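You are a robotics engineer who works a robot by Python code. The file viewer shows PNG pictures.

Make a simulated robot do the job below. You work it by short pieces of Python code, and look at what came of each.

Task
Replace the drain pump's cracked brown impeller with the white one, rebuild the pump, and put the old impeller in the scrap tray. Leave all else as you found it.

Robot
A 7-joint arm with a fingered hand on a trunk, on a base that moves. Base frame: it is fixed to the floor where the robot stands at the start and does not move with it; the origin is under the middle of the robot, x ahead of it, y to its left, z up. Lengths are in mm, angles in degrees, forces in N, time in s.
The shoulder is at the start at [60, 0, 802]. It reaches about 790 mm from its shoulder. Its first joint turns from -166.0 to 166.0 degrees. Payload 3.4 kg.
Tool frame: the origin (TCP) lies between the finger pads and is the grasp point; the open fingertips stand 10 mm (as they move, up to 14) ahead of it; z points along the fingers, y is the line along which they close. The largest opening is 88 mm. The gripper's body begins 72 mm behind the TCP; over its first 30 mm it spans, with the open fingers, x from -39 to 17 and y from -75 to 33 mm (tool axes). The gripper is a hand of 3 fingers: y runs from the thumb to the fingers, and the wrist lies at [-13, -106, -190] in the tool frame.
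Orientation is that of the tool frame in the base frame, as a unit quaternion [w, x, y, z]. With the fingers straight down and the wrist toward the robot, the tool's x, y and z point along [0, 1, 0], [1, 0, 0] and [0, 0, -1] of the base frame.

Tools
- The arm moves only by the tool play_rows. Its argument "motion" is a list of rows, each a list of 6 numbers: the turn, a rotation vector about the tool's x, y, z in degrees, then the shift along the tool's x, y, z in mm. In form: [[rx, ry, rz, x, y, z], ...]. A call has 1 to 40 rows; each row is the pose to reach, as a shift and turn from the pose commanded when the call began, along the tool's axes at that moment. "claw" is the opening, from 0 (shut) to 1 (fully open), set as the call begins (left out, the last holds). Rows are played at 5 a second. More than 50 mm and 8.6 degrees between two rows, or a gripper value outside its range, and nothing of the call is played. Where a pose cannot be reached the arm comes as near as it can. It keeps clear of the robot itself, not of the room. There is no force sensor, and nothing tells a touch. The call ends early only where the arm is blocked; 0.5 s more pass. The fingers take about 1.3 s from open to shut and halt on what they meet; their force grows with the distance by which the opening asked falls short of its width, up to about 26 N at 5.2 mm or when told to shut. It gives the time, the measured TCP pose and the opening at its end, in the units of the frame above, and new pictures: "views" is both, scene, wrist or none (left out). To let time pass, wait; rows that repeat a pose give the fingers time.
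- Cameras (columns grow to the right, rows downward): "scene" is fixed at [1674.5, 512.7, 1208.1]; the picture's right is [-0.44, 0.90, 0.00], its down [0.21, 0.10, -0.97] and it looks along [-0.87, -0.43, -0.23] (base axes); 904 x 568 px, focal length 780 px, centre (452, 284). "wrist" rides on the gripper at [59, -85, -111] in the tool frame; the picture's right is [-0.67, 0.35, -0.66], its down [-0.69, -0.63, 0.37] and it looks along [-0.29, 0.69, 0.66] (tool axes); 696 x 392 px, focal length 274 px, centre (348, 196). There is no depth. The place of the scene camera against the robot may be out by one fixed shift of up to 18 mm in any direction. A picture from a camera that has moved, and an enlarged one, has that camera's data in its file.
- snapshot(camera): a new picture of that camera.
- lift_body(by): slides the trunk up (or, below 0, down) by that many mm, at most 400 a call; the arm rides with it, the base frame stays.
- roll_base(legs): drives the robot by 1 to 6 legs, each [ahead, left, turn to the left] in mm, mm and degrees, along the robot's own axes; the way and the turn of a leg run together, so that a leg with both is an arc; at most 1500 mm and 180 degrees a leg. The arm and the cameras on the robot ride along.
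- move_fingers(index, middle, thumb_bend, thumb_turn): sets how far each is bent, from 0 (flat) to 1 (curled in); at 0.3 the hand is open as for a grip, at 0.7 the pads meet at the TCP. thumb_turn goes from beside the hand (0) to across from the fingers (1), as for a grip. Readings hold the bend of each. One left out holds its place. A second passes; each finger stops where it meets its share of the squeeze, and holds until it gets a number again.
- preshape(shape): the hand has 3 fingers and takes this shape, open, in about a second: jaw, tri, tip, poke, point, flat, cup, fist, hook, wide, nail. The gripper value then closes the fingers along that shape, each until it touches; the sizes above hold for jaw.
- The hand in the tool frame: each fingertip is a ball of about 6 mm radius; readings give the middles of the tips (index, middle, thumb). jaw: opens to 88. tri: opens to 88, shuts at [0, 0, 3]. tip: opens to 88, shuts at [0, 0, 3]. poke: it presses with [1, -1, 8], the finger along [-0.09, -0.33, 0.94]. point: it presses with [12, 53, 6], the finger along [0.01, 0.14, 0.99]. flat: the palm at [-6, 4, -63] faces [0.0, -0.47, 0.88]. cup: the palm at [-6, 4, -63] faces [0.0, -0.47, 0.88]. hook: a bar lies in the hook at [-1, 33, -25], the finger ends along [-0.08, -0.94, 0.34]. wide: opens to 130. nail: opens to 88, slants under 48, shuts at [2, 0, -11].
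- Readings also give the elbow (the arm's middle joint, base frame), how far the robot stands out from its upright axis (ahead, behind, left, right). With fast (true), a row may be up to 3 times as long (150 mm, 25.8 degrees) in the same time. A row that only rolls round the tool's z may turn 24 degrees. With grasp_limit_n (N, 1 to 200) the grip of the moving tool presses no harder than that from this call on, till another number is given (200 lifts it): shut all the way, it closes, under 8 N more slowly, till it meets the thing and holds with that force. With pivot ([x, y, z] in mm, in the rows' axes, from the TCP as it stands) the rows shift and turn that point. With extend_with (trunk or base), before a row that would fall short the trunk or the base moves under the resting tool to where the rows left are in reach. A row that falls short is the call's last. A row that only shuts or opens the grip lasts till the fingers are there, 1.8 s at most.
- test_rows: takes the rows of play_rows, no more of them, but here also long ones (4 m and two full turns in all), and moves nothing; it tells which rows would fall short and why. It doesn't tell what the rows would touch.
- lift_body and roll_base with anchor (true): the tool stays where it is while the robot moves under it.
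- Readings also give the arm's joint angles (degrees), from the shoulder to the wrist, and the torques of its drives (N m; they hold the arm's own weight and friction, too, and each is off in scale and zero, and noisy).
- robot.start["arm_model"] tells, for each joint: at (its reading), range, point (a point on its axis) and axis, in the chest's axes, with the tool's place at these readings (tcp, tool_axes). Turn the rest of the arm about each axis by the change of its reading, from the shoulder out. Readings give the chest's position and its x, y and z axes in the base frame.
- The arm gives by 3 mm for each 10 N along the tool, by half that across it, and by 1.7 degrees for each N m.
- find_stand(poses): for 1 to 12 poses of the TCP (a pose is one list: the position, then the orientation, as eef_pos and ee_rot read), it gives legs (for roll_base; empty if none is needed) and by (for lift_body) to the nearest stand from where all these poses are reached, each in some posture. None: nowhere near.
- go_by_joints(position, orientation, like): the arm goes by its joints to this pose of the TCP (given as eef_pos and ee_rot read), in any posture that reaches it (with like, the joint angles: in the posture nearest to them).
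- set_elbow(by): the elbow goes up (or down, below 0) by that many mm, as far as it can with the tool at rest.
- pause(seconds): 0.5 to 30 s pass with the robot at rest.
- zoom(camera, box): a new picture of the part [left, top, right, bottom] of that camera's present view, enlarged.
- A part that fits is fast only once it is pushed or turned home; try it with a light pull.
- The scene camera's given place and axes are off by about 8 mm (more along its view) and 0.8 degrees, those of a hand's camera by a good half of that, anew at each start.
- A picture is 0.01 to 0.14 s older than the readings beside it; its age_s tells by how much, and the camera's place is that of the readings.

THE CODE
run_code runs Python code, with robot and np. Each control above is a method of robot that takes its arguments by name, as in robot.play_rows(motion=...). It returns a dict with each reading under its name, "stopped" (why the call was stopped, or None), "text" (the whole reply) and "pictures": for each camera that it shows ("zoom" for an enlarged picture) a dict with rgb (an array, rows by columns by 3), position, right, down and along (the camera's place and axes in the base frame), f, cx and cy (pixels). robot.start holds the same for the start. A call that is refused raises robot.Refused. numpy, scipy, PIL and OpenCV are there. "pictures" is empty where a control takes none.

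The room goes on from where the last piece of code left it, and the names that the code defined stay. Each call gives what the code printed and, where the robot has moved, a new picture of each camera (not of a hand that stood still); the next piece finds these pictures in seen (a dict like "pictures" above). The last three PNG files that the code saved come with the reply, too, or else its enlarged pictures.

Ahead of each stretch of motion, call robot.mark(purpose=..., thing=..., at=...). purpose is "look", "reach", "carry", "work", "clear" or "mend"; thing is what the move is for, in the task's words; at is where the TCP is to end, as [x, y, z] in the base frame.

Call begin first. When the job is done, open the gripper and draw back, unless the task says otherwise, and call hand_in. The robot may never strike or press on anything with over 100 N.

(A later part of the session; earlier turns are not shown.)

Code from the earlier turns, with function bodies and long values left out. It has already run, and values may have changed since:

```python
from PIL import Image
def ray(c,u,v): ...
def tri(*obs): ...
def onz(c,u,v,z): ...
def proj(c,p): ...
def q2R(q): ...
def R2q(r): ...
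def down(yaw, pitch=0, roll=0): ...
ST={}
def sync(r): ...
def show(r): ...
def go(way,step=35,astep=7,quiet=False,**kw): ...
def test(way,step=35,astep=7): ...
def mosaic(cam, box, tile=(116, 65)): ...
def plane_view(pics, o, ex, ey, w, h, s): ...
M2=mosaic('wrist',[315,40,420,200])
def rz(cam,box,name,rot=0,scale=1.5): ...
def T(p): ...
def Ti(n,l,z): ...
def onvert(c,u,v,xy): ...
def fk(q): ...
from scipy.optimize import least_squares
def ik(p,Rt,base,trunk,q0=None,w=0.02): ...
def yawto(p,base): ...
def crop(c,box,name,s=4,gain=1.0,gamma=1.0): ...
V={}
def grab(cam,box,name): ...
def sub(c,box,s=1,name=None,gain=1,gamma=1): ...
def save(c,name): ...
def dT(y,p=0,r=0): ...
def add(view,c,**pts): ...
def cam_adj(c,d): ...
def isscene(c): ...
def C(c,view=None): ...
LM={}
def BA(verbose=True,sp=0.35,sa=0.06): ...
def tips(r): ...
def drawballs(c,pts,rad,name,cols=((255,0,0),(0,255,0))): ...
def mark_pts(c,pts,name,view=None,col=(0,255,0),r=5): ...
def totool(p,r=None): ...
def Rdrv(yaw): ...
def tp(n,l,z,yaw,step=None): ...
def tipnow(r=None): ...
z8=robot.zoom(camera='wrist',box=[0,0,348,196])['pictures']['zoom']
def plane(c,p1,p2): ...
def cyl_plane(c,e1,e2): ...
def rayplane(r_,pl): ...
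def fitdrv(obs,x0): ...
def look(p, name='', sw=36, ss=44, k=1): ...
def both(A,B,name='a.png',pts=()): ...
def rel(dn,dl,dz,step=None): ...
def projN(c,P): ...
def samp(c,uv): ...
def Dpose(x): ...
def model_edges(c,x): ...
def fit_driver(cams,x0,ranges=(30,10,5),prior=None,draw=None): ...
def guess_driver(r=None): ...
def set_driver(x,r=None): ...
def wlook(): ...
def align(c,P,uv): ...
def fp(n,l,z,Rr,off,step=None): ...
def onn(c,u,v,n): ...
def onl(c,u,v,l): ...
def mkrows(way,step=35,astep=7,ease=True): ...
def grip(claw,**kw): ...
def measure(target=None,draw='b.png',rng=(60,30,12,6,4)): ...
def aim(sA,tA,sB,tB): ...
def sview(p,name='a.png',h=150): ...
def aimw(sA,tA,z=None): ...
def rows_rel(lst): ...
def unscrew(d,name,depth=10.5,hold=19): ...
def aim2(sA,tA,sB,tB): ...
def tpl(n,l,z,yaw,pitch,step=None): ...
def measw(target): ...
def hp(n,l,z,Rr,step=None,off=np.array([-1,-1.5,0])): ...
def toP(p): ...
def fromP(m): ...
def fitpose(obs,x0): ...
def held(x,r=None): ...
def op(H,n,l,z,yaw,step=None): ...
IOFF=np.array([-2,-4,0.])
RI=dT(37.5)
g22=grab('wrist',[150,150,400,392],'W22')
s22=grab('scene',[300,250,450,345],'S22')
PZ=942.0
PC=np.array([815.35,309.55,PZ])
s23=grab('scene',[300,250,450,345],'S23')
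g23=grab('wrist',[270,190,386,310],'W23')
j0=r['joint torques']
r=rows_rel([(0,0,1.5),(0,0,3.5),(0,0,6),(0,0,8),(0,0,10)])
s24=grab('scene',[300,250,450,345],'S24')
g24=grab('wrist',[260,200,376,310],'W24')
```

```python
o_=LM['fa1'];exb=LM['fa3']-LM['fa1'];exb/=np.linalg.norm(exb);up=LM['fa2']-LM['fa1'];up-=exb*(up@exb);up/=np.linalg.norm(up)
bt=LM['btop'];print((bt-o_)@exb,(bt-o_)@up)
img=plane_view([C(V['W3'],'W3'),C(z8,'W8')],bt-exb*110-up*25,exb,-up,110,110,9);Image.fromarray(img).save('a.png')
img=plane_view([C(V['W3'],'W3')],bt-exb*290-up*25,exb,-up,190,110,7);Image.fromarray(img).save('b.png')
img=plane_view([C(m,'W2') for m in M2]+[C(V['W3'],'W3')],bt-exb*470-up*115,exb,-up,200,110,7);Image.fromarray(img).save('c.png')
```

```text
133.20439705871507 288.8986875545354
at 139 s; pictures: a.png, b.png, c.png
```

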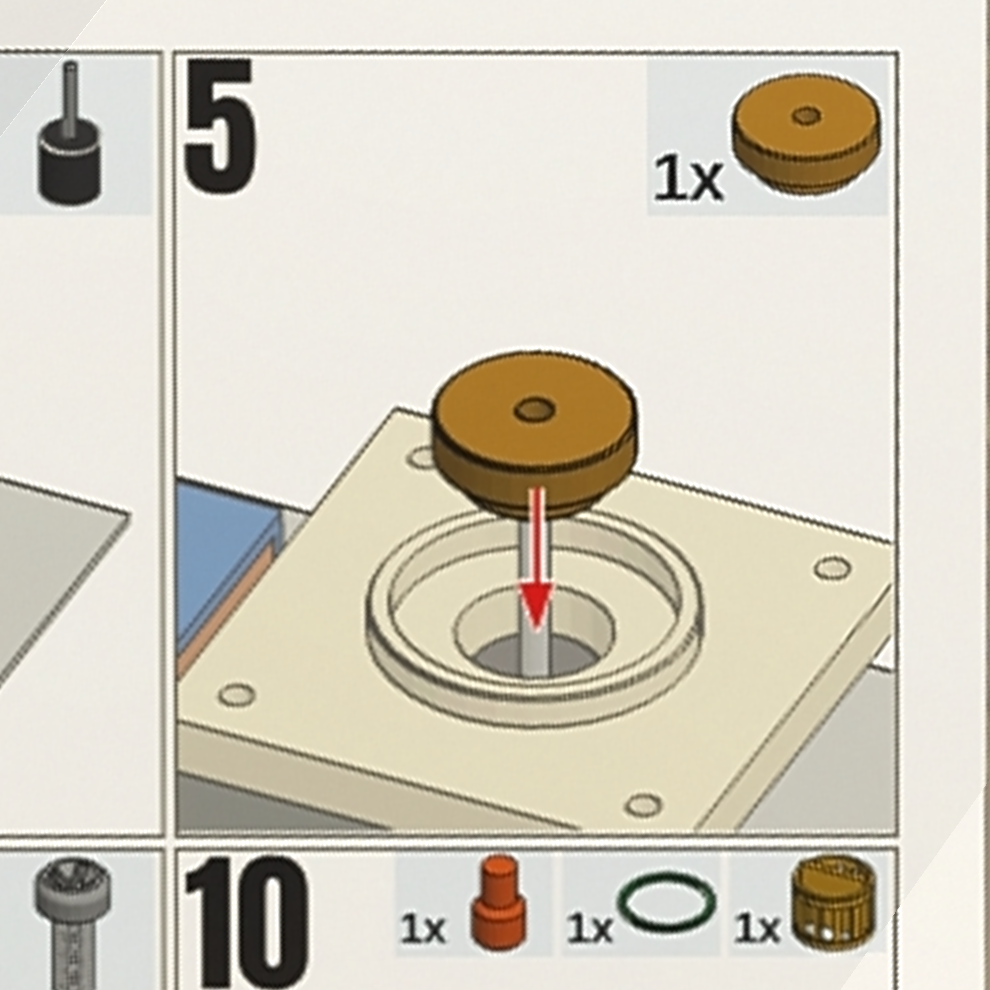

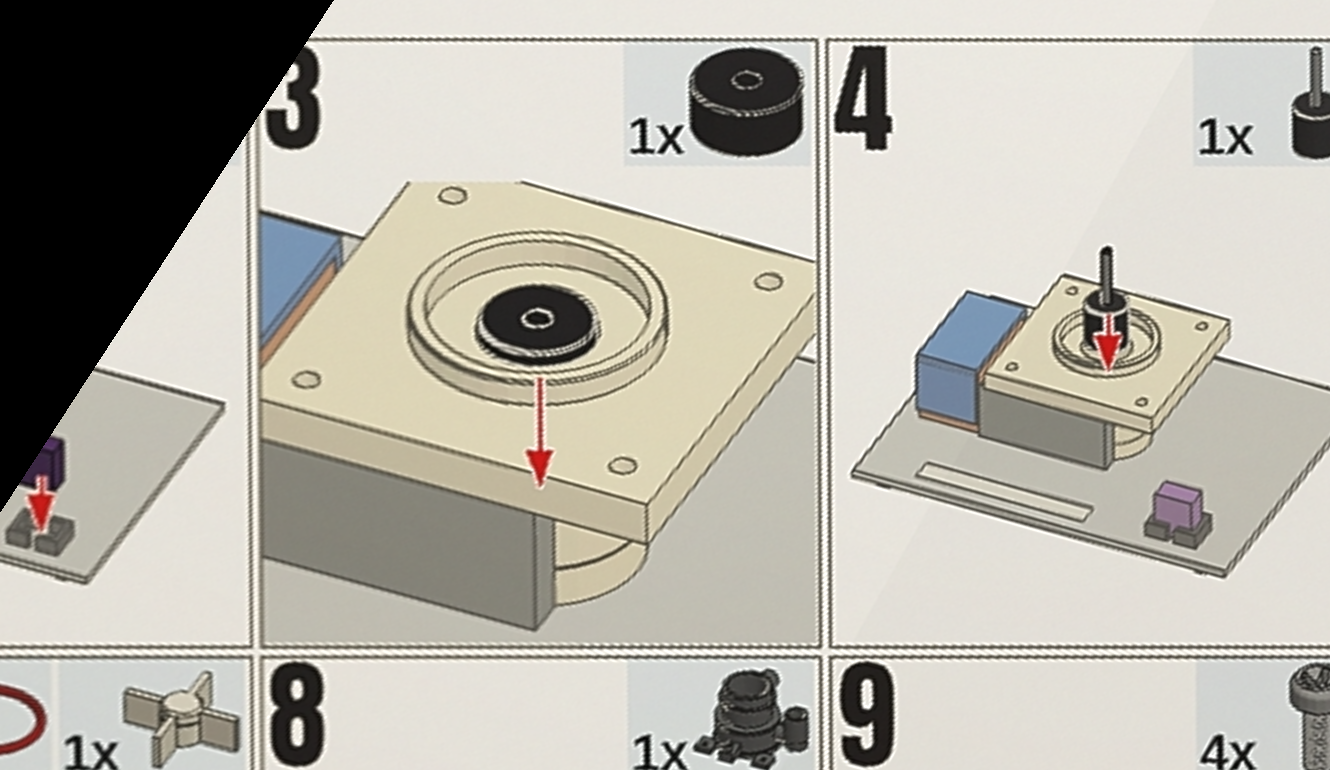

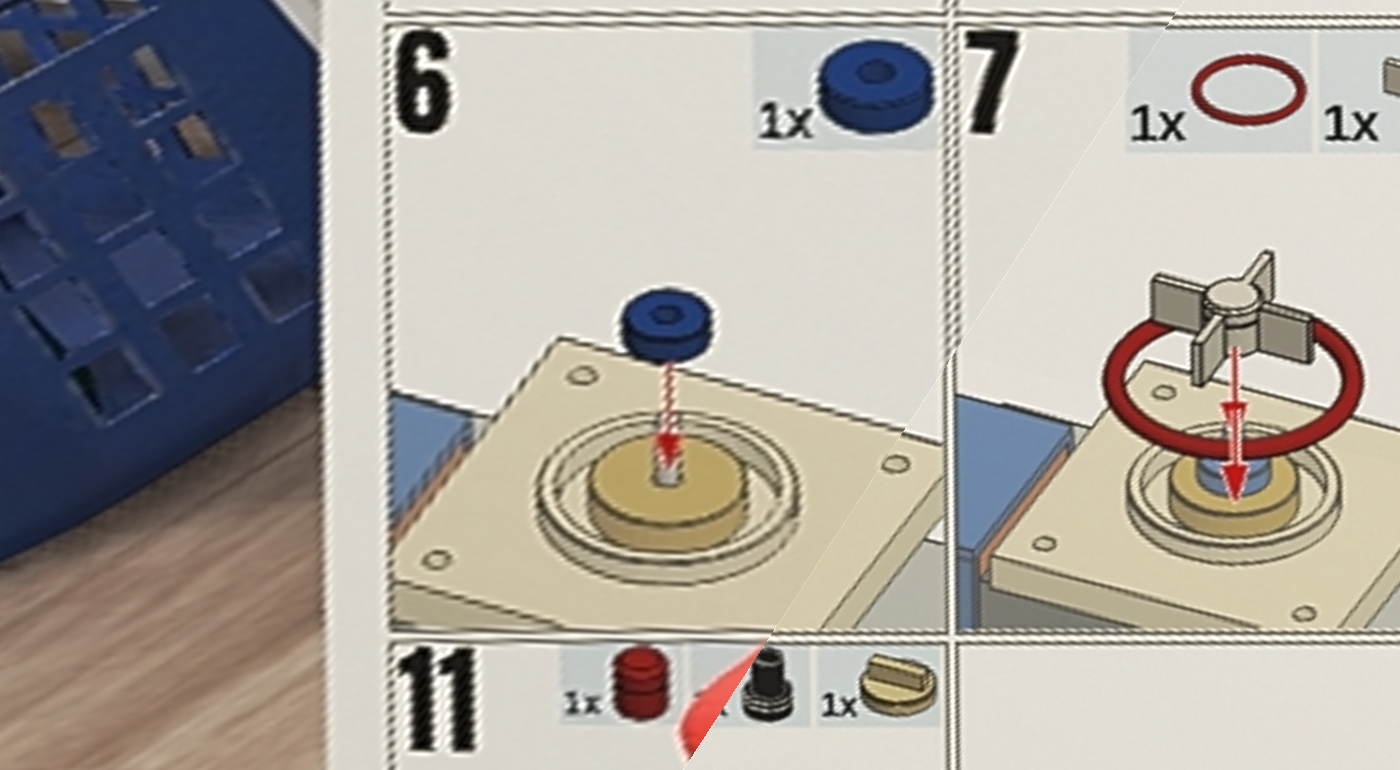

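```python
def fitcircle(obs,x0,fixr=None,tilt=False):
    def f(x):
        n=np.array([0,0,1.]) if not tilt else np.array([x[4],x[5],1.]);e=[]
        for c,pts in obs:
            for uv in pts:
                o,d=ray(c,*uv);p=o+d*((x[:3]-o)@n)/(d@n);v=p-x[:3];q=x[:3]+v/np.linalg.norm(v)*(fixr or x[3])
                t=np.cross(n,v);t2=proj(c,q+t/np.linalg.norm(t)*0.1)-proj(c,q);t2/=np.linalg.norm(t2)
                e.append((proj(c,q)-np.array(uv))@np.array([-t2[1],t2[0]]))
        return np.r_[e,(x-x0)*1e-3]
    s_=least_squares(f,x0);print('circle',toP(s_.x[:3]),'r',s_.x[3:],np.round(s_.fun[:-len(x0)]));return s_.x
w=C(sub(g24,[0,0,696,660],1.6));sx=C(sub(s24,[340,190,560,450],4));s0=C(sub(s22,[340,220,560,480],4))
print('gold');xg=fitcircle([(w,[(261,590),(302,440),(445,370),(330,790),(450,890),(540,898),(640,845)]),(sx,[(157,632),(767,617),(460,712),(280,690),(650,690)])],np.r_[Ti(PC[0],PC[1],955.5),15.5])
print('ring inner');xr=fitcircle([(w,[(47,650),(100,445),(330,305),(108,880),(272,1048),(530,1025),(640,930)]),(sx,[(38,790),(155,718),(450,903),(800,720)])],np.r_[Ti(PC[0],PC[1],947),23])
w0=C(sub(g22,[0,0,1500,1452],0.8),'W22')
print('gold before');x0_=fitcircle([(w0,[(587,575),(612,495),(680,459),(620,680),(670,710)]),(s0,[(168,650),(787,645),(480,714),(290,697),(680,697)])],np.r_[Ti(PC[0],PC[1],949),15.5])
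```

```text
gold
circle [ 1.9 -0.4 15.4] r [15.7] [ 12.   2.   9.  18.   0.  -9. -15.  15. -20. -14.  -2. -13.]
ring inner
circle [ 0.7 -1.4  6.1] r [22.6] [  5.  -4.  -7.   9.  -7.  -7. -19.  19.   8.  -0.   2.]
gold before
circle [ 0.  -0.2  8.1] r [16.1] [ 3. -0.  4. -1.  3. -2. -2.  1.  3. -3.]
at 139 s; pictures: none, as the robot has not moved
```

```python
def circ_z(c,pts,z):
    Pp=np.array([toP(onz(c,*uv,z))[:2] for uv in pts]);A_=np.c_[2*Pp,np.ones(len(Pp))];s_=np.linalg.lstsq(A_,(Pp**2).sum(1),rcond=None)[0]
    rr=np.sqrt(s_[2]+s_[0]**2+s_[1]**2);return s_[:2],round(rr,2),np.round(np.linalg.norm(Pp-s_[:2],axis=1)-rr,2)
with np.printoptions(precision=2):
    print('gold now',circ_z(w,[(261,590),(302,440),(445,370),(330,790),(450,890),(540,898),(640,845)],956.5))
    for z in (947,948): print('ring now',circ_z(w,[(47,650),(100,445),(330,305),(108,880),(272,1048),(530,1025),(640,930)],z))
    print('gold before',circ_z(w0,[(587,575),(612,495),(680,459),(620,680),(670,710)],950.1))
    for z in (947,948): print('ring before',circ_z(w0,[(523,590),(560,465),(665,408),(570,722),(680,778),(790,430)],z))
print(totool(Ti(PC[0],PC[1],973)),ST['last']['fingertips'])
```

```text
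gold now (array([ 3.48, -0.6 ]), np.float64(15.95), array([ 0.1 ,  0.57, -0.46, -0.52, -0.01,  0.12,  0.17]))
ring now (array([ 2.32, -1.22]), np.float64(23.31), array([-0.04,  0.3 , -0.18, -0.29,  0.29, -0.34,  0.25]))
ring now (array([ 1.67, -1.32]), np.float64(23.15), array([-0.04,  0.3 , -0.18, -0.29,  0.29, -0.34,  0.25]))
gold before (array([-0.33, -0.23]), np.float64(15.73), array([-0.28,  0.19, -0.04,  0.22, -0.09]))
ring before (array([2.75, 0.1 ]), np.float64(24.4), array([ 0.51,  0.14, -1.41,  0.48, -0.75,  0.94]))
ring before (array([2.11, 0.01]), np.float64(24.24), array([ 0.51,  0.14, -1.4 ,  0.48, -0.74,  0.93]))
[-2.  -4.8  4.3] [[5.1, 7.6, 3.1], [-9.3, 10.9, 3.3], [0.3, -13.7, 2.1]]
at 139 s; pictures: none, as the robot has not moved
```

```python
robot.mark(purpose='mend',thing='rotor and brass bearing back into the well',at=[float(x) for x in rel(-1.7,-0.4,-14)[0]])
r=rows_rel([(-1.2,-0.3,-0.3),(-1.7,-0.4,-1.5),(-1.7,-0.4,-4),(-1.7,-0.4,-7),(-1.7,-0.4,-10),(-1.7,-0.4,-12),(-1.7,-0.4,-14)])
def shot(name='a.png'):
    z=robot.zoom(camera='scene',box=[300,250,450,344])['pictures']['zoom'];return sub(z,[340,190,560,450],4,name,gain=1.6,gamma=0.7)
shot();
```

```text
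t 141.1 tip [813.4 311.6 785.6] err [-0.3  0.3  4.3] [0.58, -9.13, 0.6, -2.55, -0.32, 0.33, -0.05] [[5.1, 7.6, 3.1], [-8.9, 12.2, 2.8], [-0.4, -13.9, 2.2]]
at 141 s; pictures: scene, wrist, a.png
```

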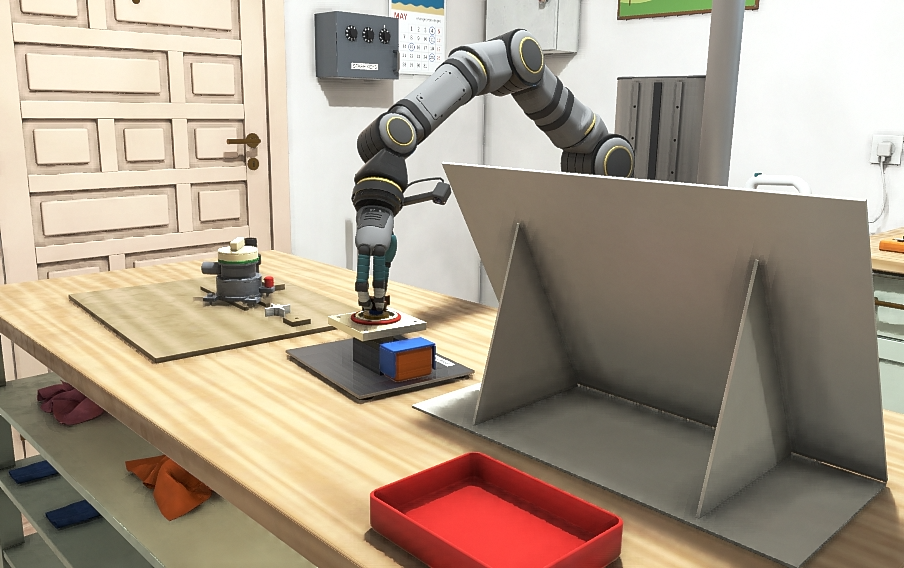

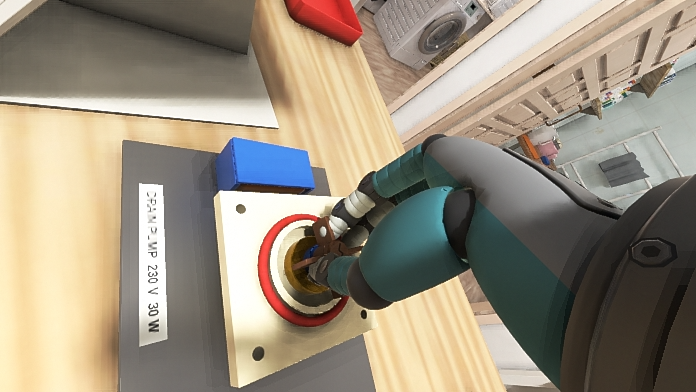

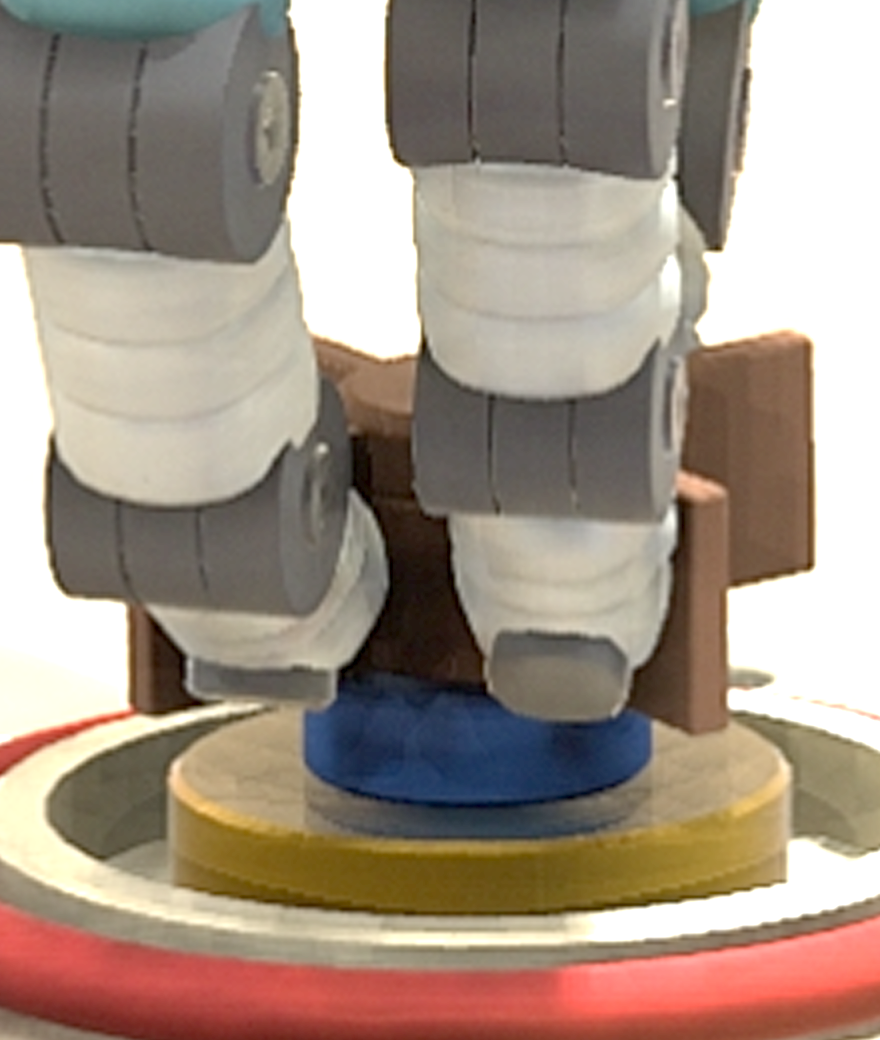

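```python
robot.mark(purpose='work',thing='brown impeller',at=[float(x) for x in rel(0,0,12)[0]])
def stack(name):
    z=robot.zoom(camera='scene',box=[300,250,450,344])['pictures']['zoom'];return sub(z,[360,190,550,440],2.5,None,gain=1.6,gamma=0.7)['rgb']
ims=[]
r=rows_rel([(0,0,3),(0,0,6),(0,0,7.5)]);ims.append(stack(''))
r=rows_rel([(0,0,1),(0,0,2)]);ims.append(stack(''))
Image.fromarray(np.hstack(ims)).save('a.png')
```

```text
t 142.4 tip [813.5 310.8 789.8] err [ 0.4 -0.7  1. ] [0.21, -13.69, 1.69, -5.49, 0.02, -0.26, 0.05] [[5.1, 7.6, 3.1], [-8.9, 12.2, 2.8], [0.0, -14.3, 2.2]]
t 143.3 tip [813.6 313.  791. ] err [0.6 1.6 0.2] [0.19, -13.55, 1.49, -5.78, 0.02, -0.14, 0.06] [[5.1, 7.6, 3.1], [-8.9, 12.2, 2.8], [0.0, -14.3, 2.2]]
at 143 s; pictures: scene, wrist, a.png
```

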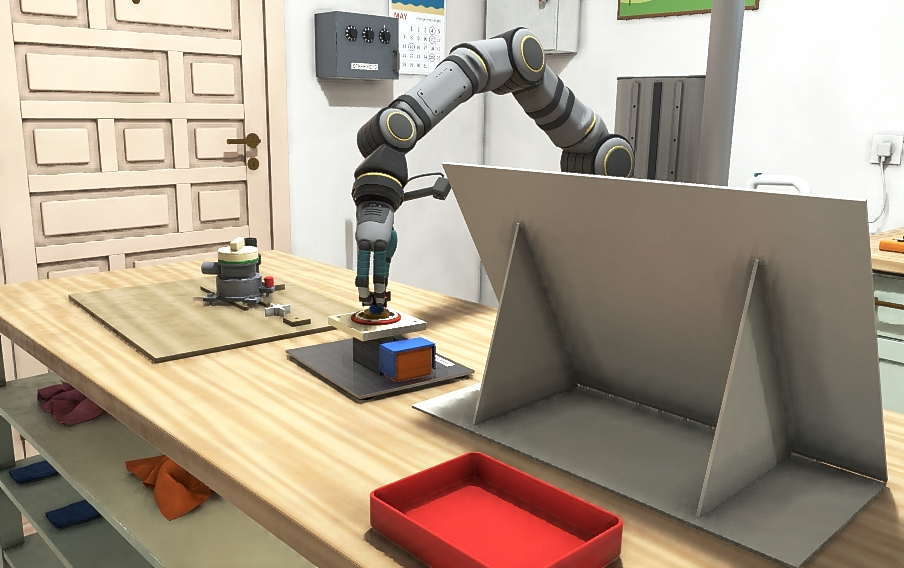

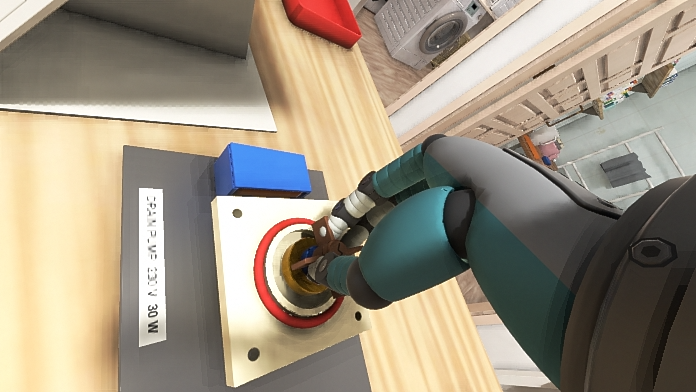

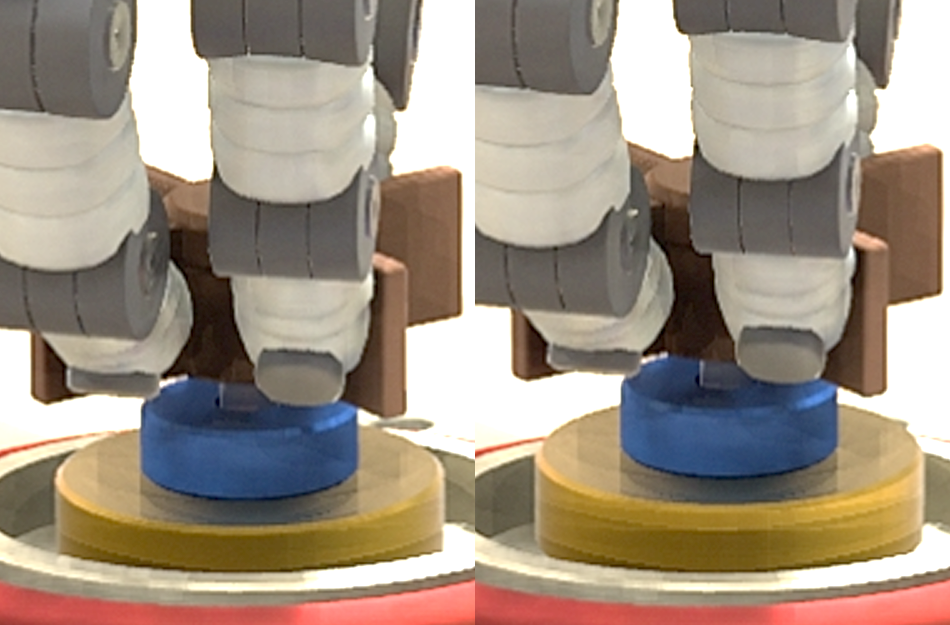

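```python
ims=[stack('')]
r=robot.play_rows(motion=[[0,0,0,0,0,0]]*3,claw=0.0,grasp_limit_n=3);ST['last']=r;print(r['width'],r['fingertips'],r['joint torques'],r['clock'])
ims.append(stack(''));Image.fromarray(np.hstack(ims)).save('a.png')
```

```text
12.8 [[5.0, 9.2, 3.4], [-8.9, 12.2, 2.8], [-1.3, -14.6, 1.0]] [-0.26, -13.07, 2.14, -5.9, 0.21, -0.3, 0.07] 144.4
at 144 s; pictures: scene, wrist, a.png
```

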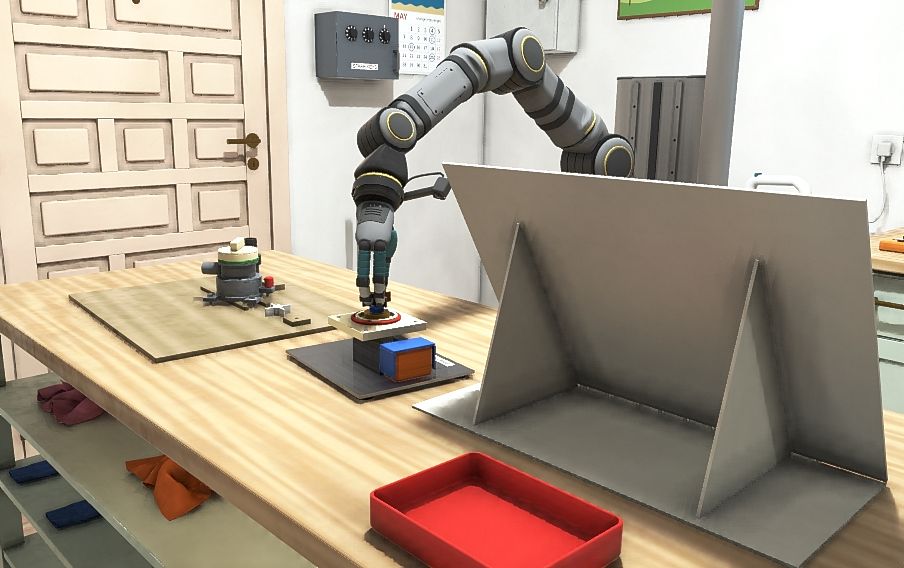

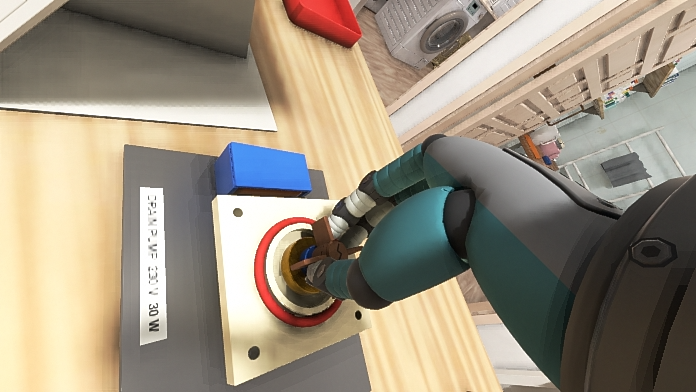

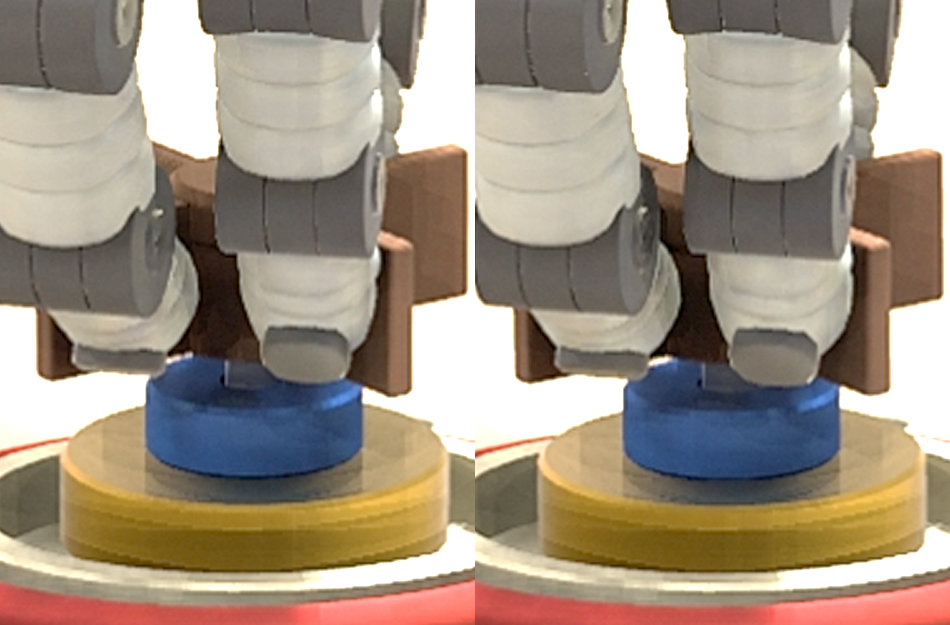

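```python
ims=[stack('')]
rows=[[3,0,0,0,0,0],[-3,0,0,0,0,0],[-3,0,0,0,0,0],[0,3,0,0,0,0],[0,3,0,0,0,0],[0,-3,0,0,0,0],[0,-3,0,0,0,0],[0,0,0,0,0,0]]
rows=[[3,0,0,0,0,0]]+rows
r=robot.play_rows(motion=rows,pivot=[-2,-4,18]);ST['last']=r;print(r['width'],r['fingertips'],r['joint torques'],r['clock'],r['stopped'])
ims.append(stack(''));Image.fromarray(np.hstack(ims)).save('a.png')
```

```text
13.7 [[4.6, 9.6, 4.2], [-8.9, 12.2, 2.8], [0.0, -14.9, 1.7]] [-0.27, -12.79, 2.2, -5.98, 0.22, -0.44, 0.05] 146.8 None
at 147 s; pictures: scene, wrist, a.png
```

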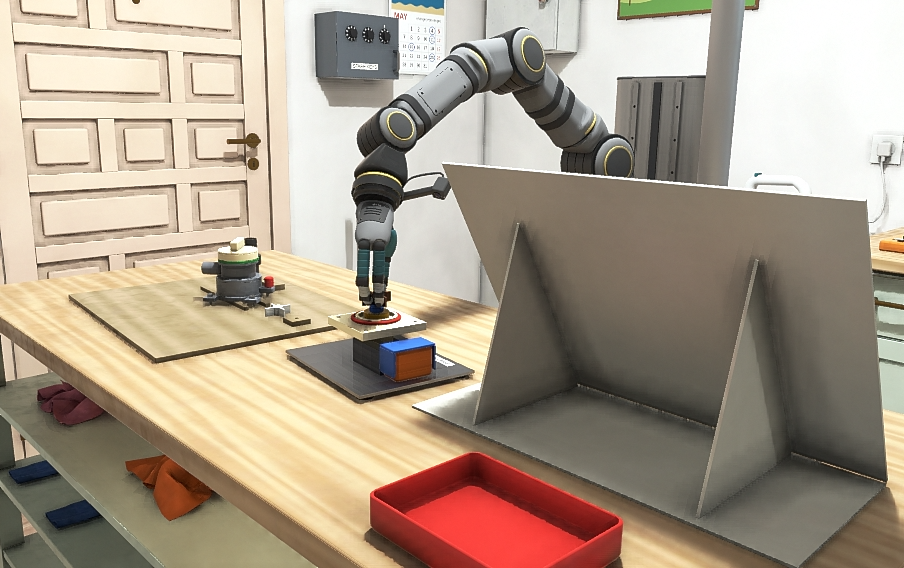

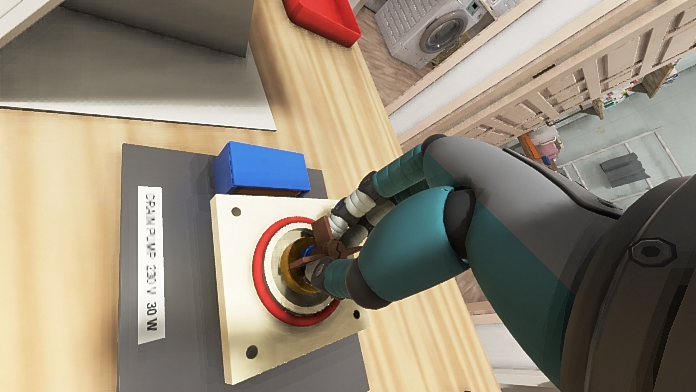

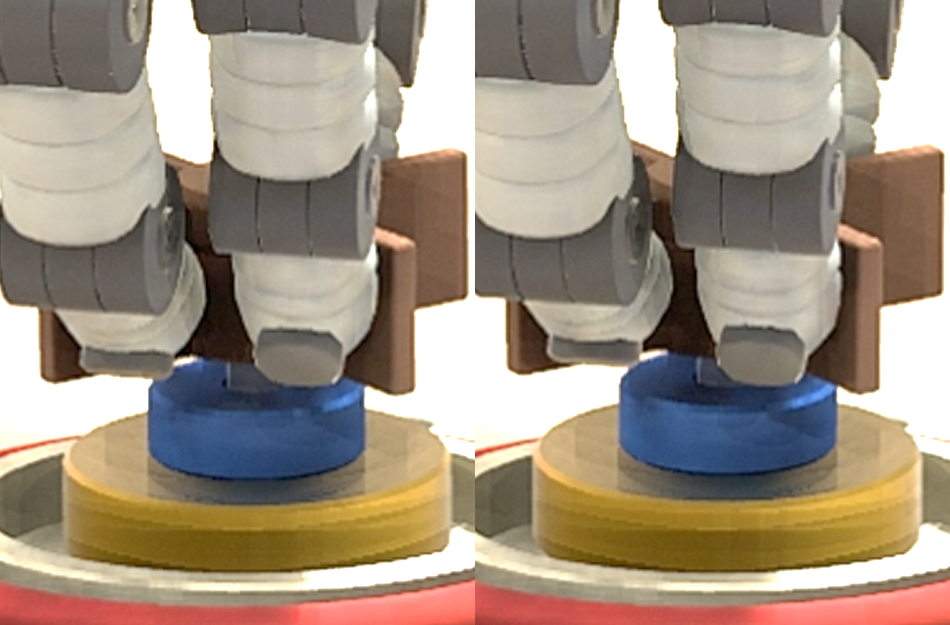

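```python
print(T(ST['p']),T(ST['last']['eef_pos']),totool(Ti(PC[0],PC[1],963)))
robot.mark(purpose='mend',thing='brass bearing of the pump',at=[float(x) for x in rel(0,0,-20)[0]])
r=rows_rel([(0,0,-3),(0,0,-5.5)])
r=grip(0.25,grasp_limit_n=200)
print(totool(Ti(PC[0],PC[1],963)),T(r['eef_pos']))
g25=grab('wrist',[260,200,376,310],'W25');sub(g25,[0,0,696,660],1.4,'b.png',gain=1.3,gamma=.8);shot();
```

```text
[815.6 313.2 971.5] [816.3 313.5 971.2] [-2.6 -3.2  8.2]
t 147.5 tip [813.6 311.6 785.1] err [ 0.3  0.6 -0.2] [-0.01, -12.85, 2.12, -5.32, 0.19, -0.33, 0.02] [[4.6, 9.6, 4.2], [-8.9, 12.2, 2.8], [0.0, -14.9, 1.7]]
grip 22.5 [0.61, 0.61, 0.59, 1.0] [[4.8, 15.9, 3.7], [-9.4, 16.3, 3.7], [0.0, -18.6, 2.4]] None
[-3.1 -2.7  2.9] [815.6 313.7 965.9]
at 149 s; pictures: scene, wrist, b.png, a.png
```

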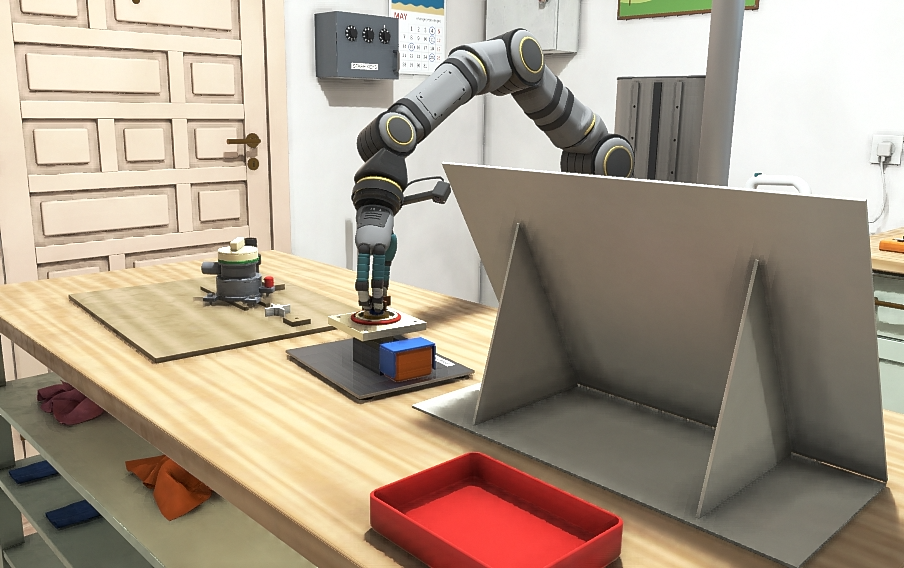

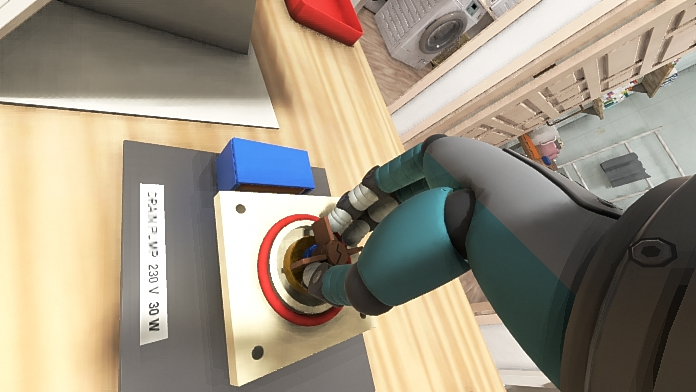

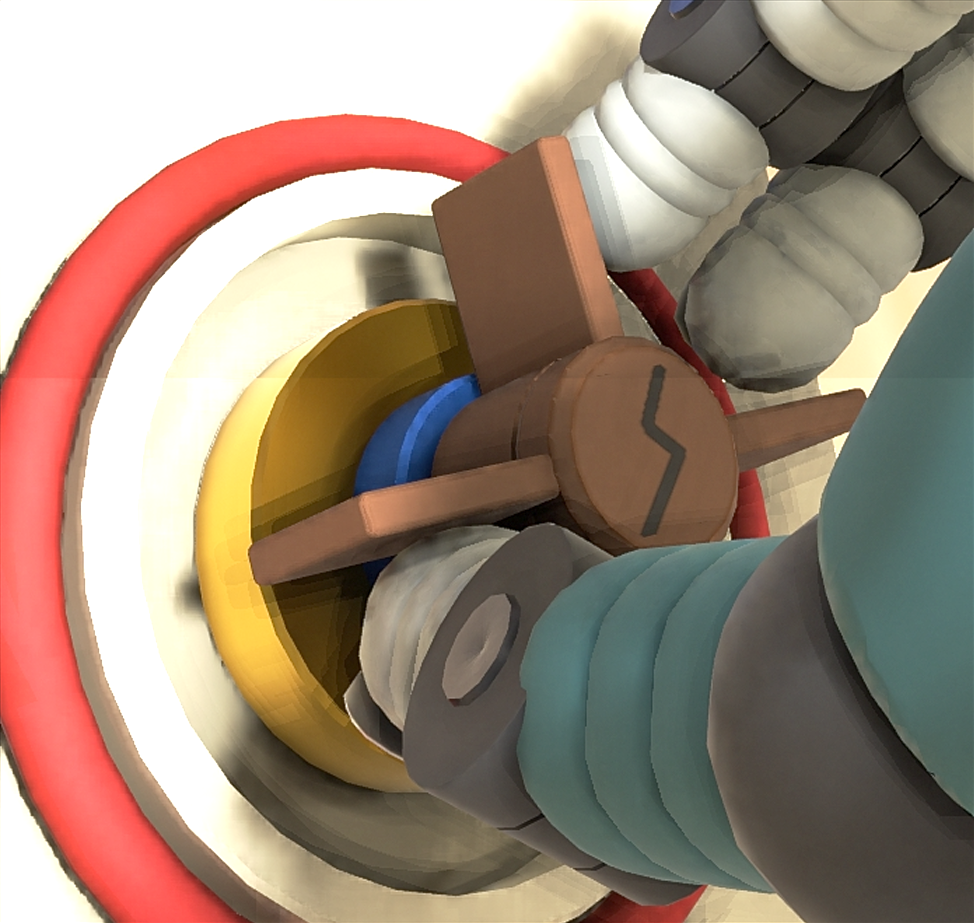

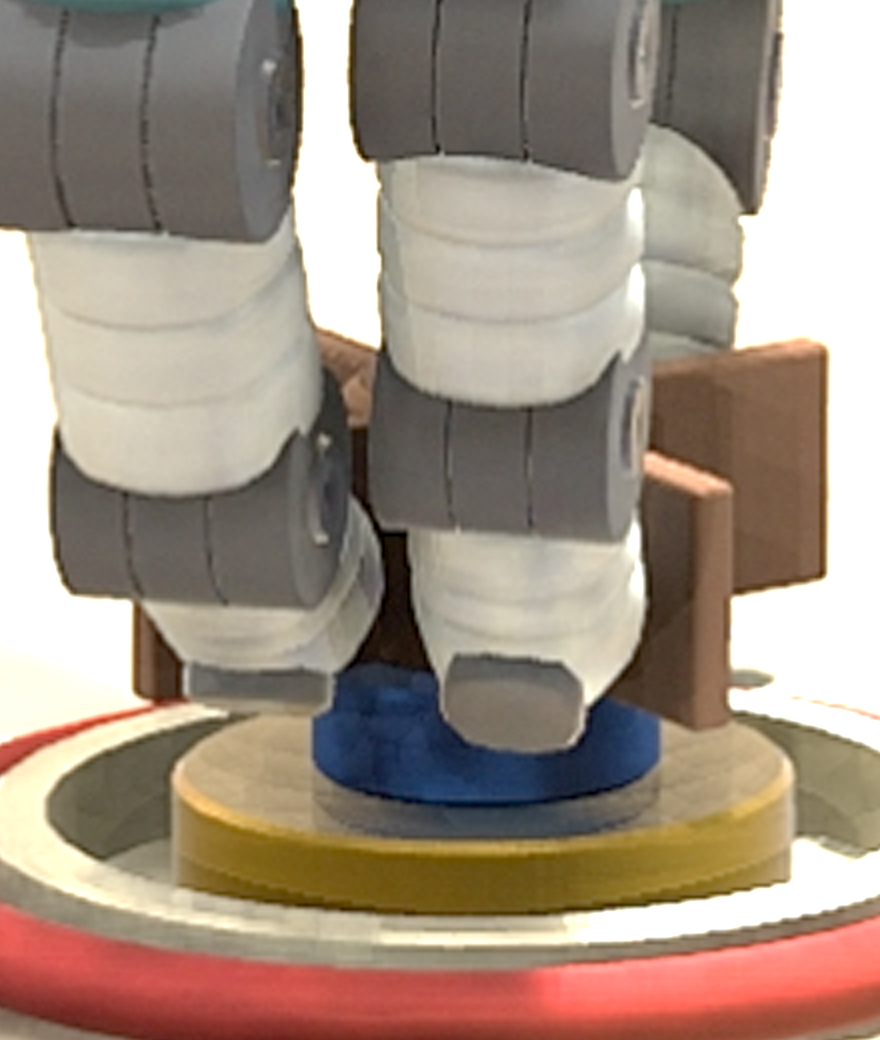

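```python
fw=T(ST['R'].apply([0,1,0]))[:2];lf=T(ST['R'].apply([1,0,0]))[:2];d=fw*0.7-lf*1.0
r=rows_rel([(d[0],d[1],-3),(d[0],d[1],-7),(d[0],d[1],-11),(d[0],d[1],-14),(d[0],d[1],-16.5)])
print([toP(p) for p in tips(r)]);shot();
```

```text
t 150.2 tip [813.7 309.1 778.6] err [-0.7 -0.1  9.8] [-0.53, -4.33, 0.02, -0.56, -0.5, -0.01, -0.06] [[4.9, 16.3, 3.6], [-9.4, 16.3, 3.7], [-0.2, -18.5, 2.0]]
[array([ 8.4, 18.2, 13.7]), array([18.5,  8.1, 13.6]), array([-12.6, -10. ,  15.3])]
at 150 s; pictures: scene, wrist, a.png
```

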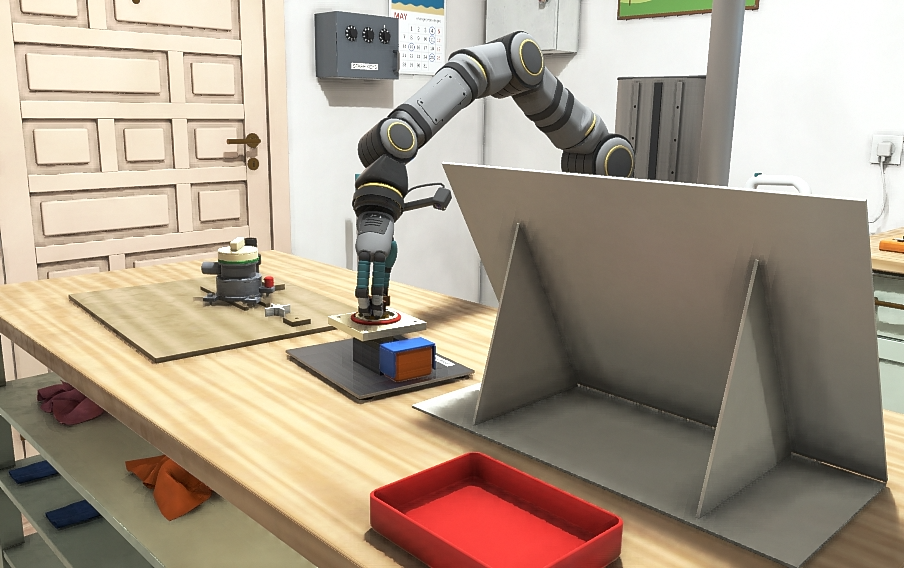

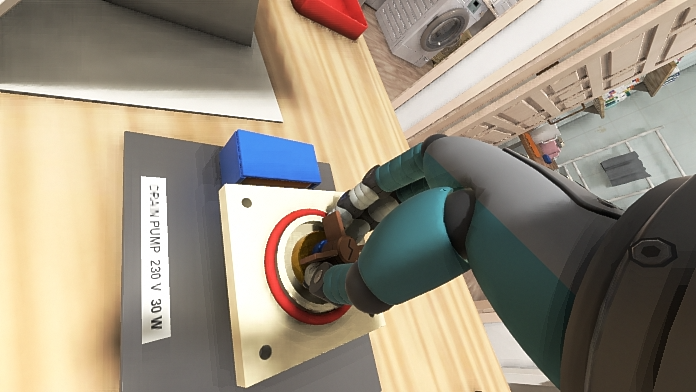

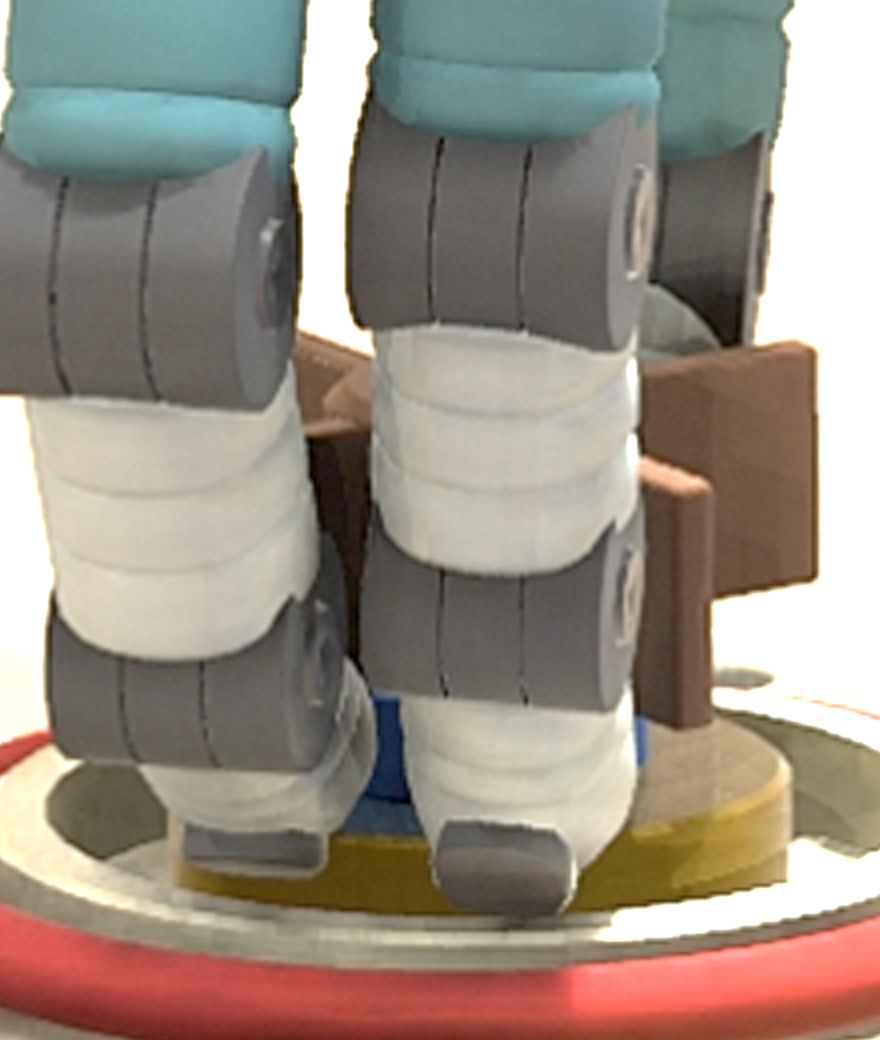

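```python
robot.mark(purpose='reach',thing='brown impeller',at=[float(x) for x in rel(0,0,16.5)[0]])
r=rows_rel([(0,0,6),(0,0,12),(0,0,16.3)]);print(totool(Ti(PC[0],PC[1],963)))
r=grip(0.0)
robot.mark(purpose='work',thing='brown impeller',at=[float(x) for x in rel(0,0,12)[0]])
ims=[stack('')]
r=rows_rel([(0,0,2),(0,0,4),(0,0,5.5)]);ims.append(stack(''))
Image.fromarray(np.hstack(ims)).save('a.png')
```

```text
t 151.3 tip [813.4 309.4 786.4] err [-1.2 -0.4  1.3] [-0.12, -13.07, 2.24, -5.8, 0.19, -0.29, 0.05] [[4.9, 16.3, 3.6], [-9.4, 16.3, 3.7], [0.0, -17.8, 3.3]]
[-2.1 -1.9  4.1]
grip 9.7 [0.66, 0.63, 0.65, 1.0] [[6.4, 9.9, 2.9], [-8.9, 12.9, 4.1], [1.0, -11.9, 3.2]] None
t 153.8 tip [814.1 309.9 791.1] err [-0.4  0.1  0.5] [-0.31, -13.04, 2.17, -6.57, 0.23, -0.53, 0.1] [[5.2, 10.0, 3.4], [-8.9, 12.9, 4.1], [1.0, -11.9, 3.2]]
at 154 s; pictures: scene, wrist, a.png
```

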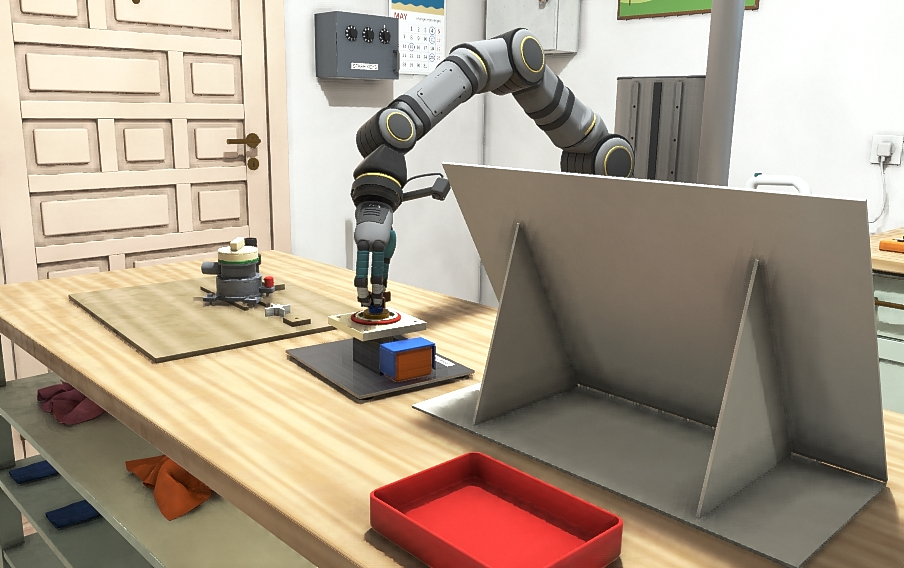

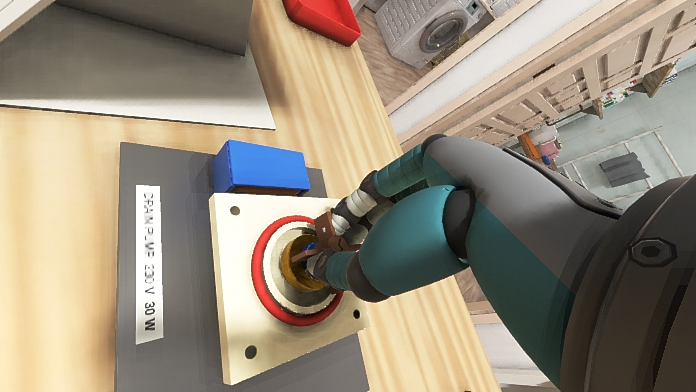

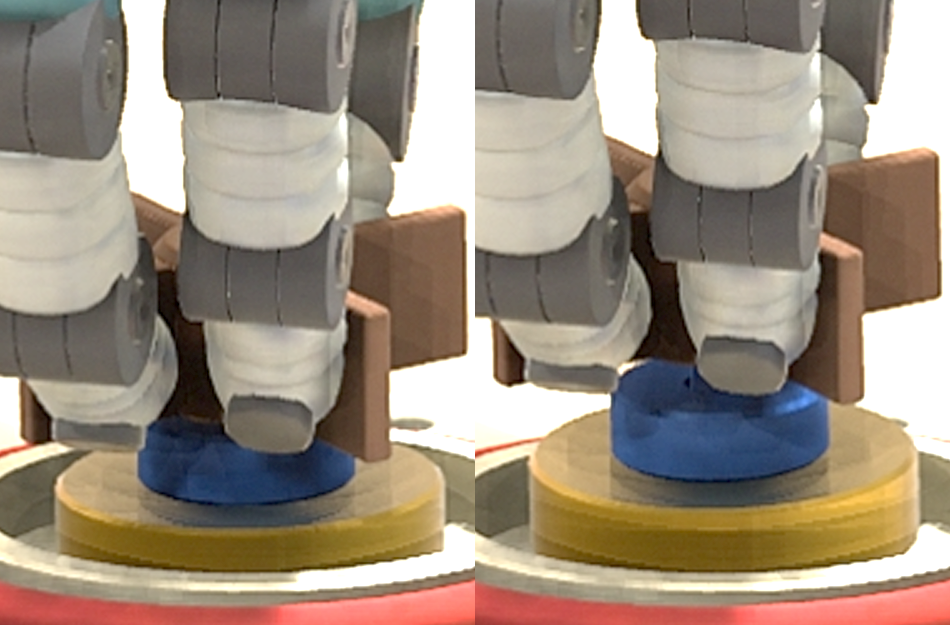

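```python
robot.mark(purpose='reach',thing='brown impeller, thumb on the brass bearing',at=[float(x) for x in rel(0,0,-13)[0]])
r=rows_rel([(0,0,-3),(0,0,-5.5)])
r=grip(0.25)
d=fw*0.6
r=rows_rel([(d[0],d[1],-3.5),(d[0],d[1],-7.3)]);print([toP(p) for p in tips(r)])
r=grip(0.0,grasp_limit_n=10);print([toP(p) for p in tips(r)],r['joint torques'])
g25=grab('wrist',[260,200,376,310],'W25');sub(g25,[0,0,696,660],1.4,'b.png',gain=1.3,gamma=.8);shot();
```

```text
t 154.8 tip [813.6 308.3 787.1] err [-1.  -1.6  2. ] [-0.59, -13.22, 2.51, -5.64, 0.28, -0.78, 0.03] [[3.9, 10.1, 2.9], [-8.4, 12.5, 2.8], [1.0, -11.9, 3.2]]
grip 24.7 [0.6, 0.6, 0.59, 1.0] [[5.5, 16.8, 2.8], [-9.2, 18.3, 3.5], [-0.4, -17.4, 2.3]] None
t 157.6 tip [815.2 310.1 778.9] err [ 0.1 -0.1  1.1] [0.07, -12.87, 2.45, -5.42, 0.25, -0.42, 0.01] [[5.5, 16.8, 2.8], [-8.4, 15.8, 2.9], [-0.4, -17.4, 2.3]]
[array([ 9.5, 19.5, 14.8]), array([18.6,  9. , 14.7]), array([-10.5,  -8.9,  15.3])]
grip 15.3 [0.66, 0.65, 0.6, 1.0] [[6.1, 9.5, 2.6], [-8.4, 10.9, 2.8], [-0.4, -17.4, 2.3]] None
[array([ 3.8, 14.8, 15.1]), array([15.1,  5.6, 14.9]), array([-10.5,  -8.8,  15.4])] [-0.08, -12.19, 1.93, -5.25, 0.16, -0.42, -0.01]
at 159 s; pictures: scene, wrist, b.png, a.png
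```

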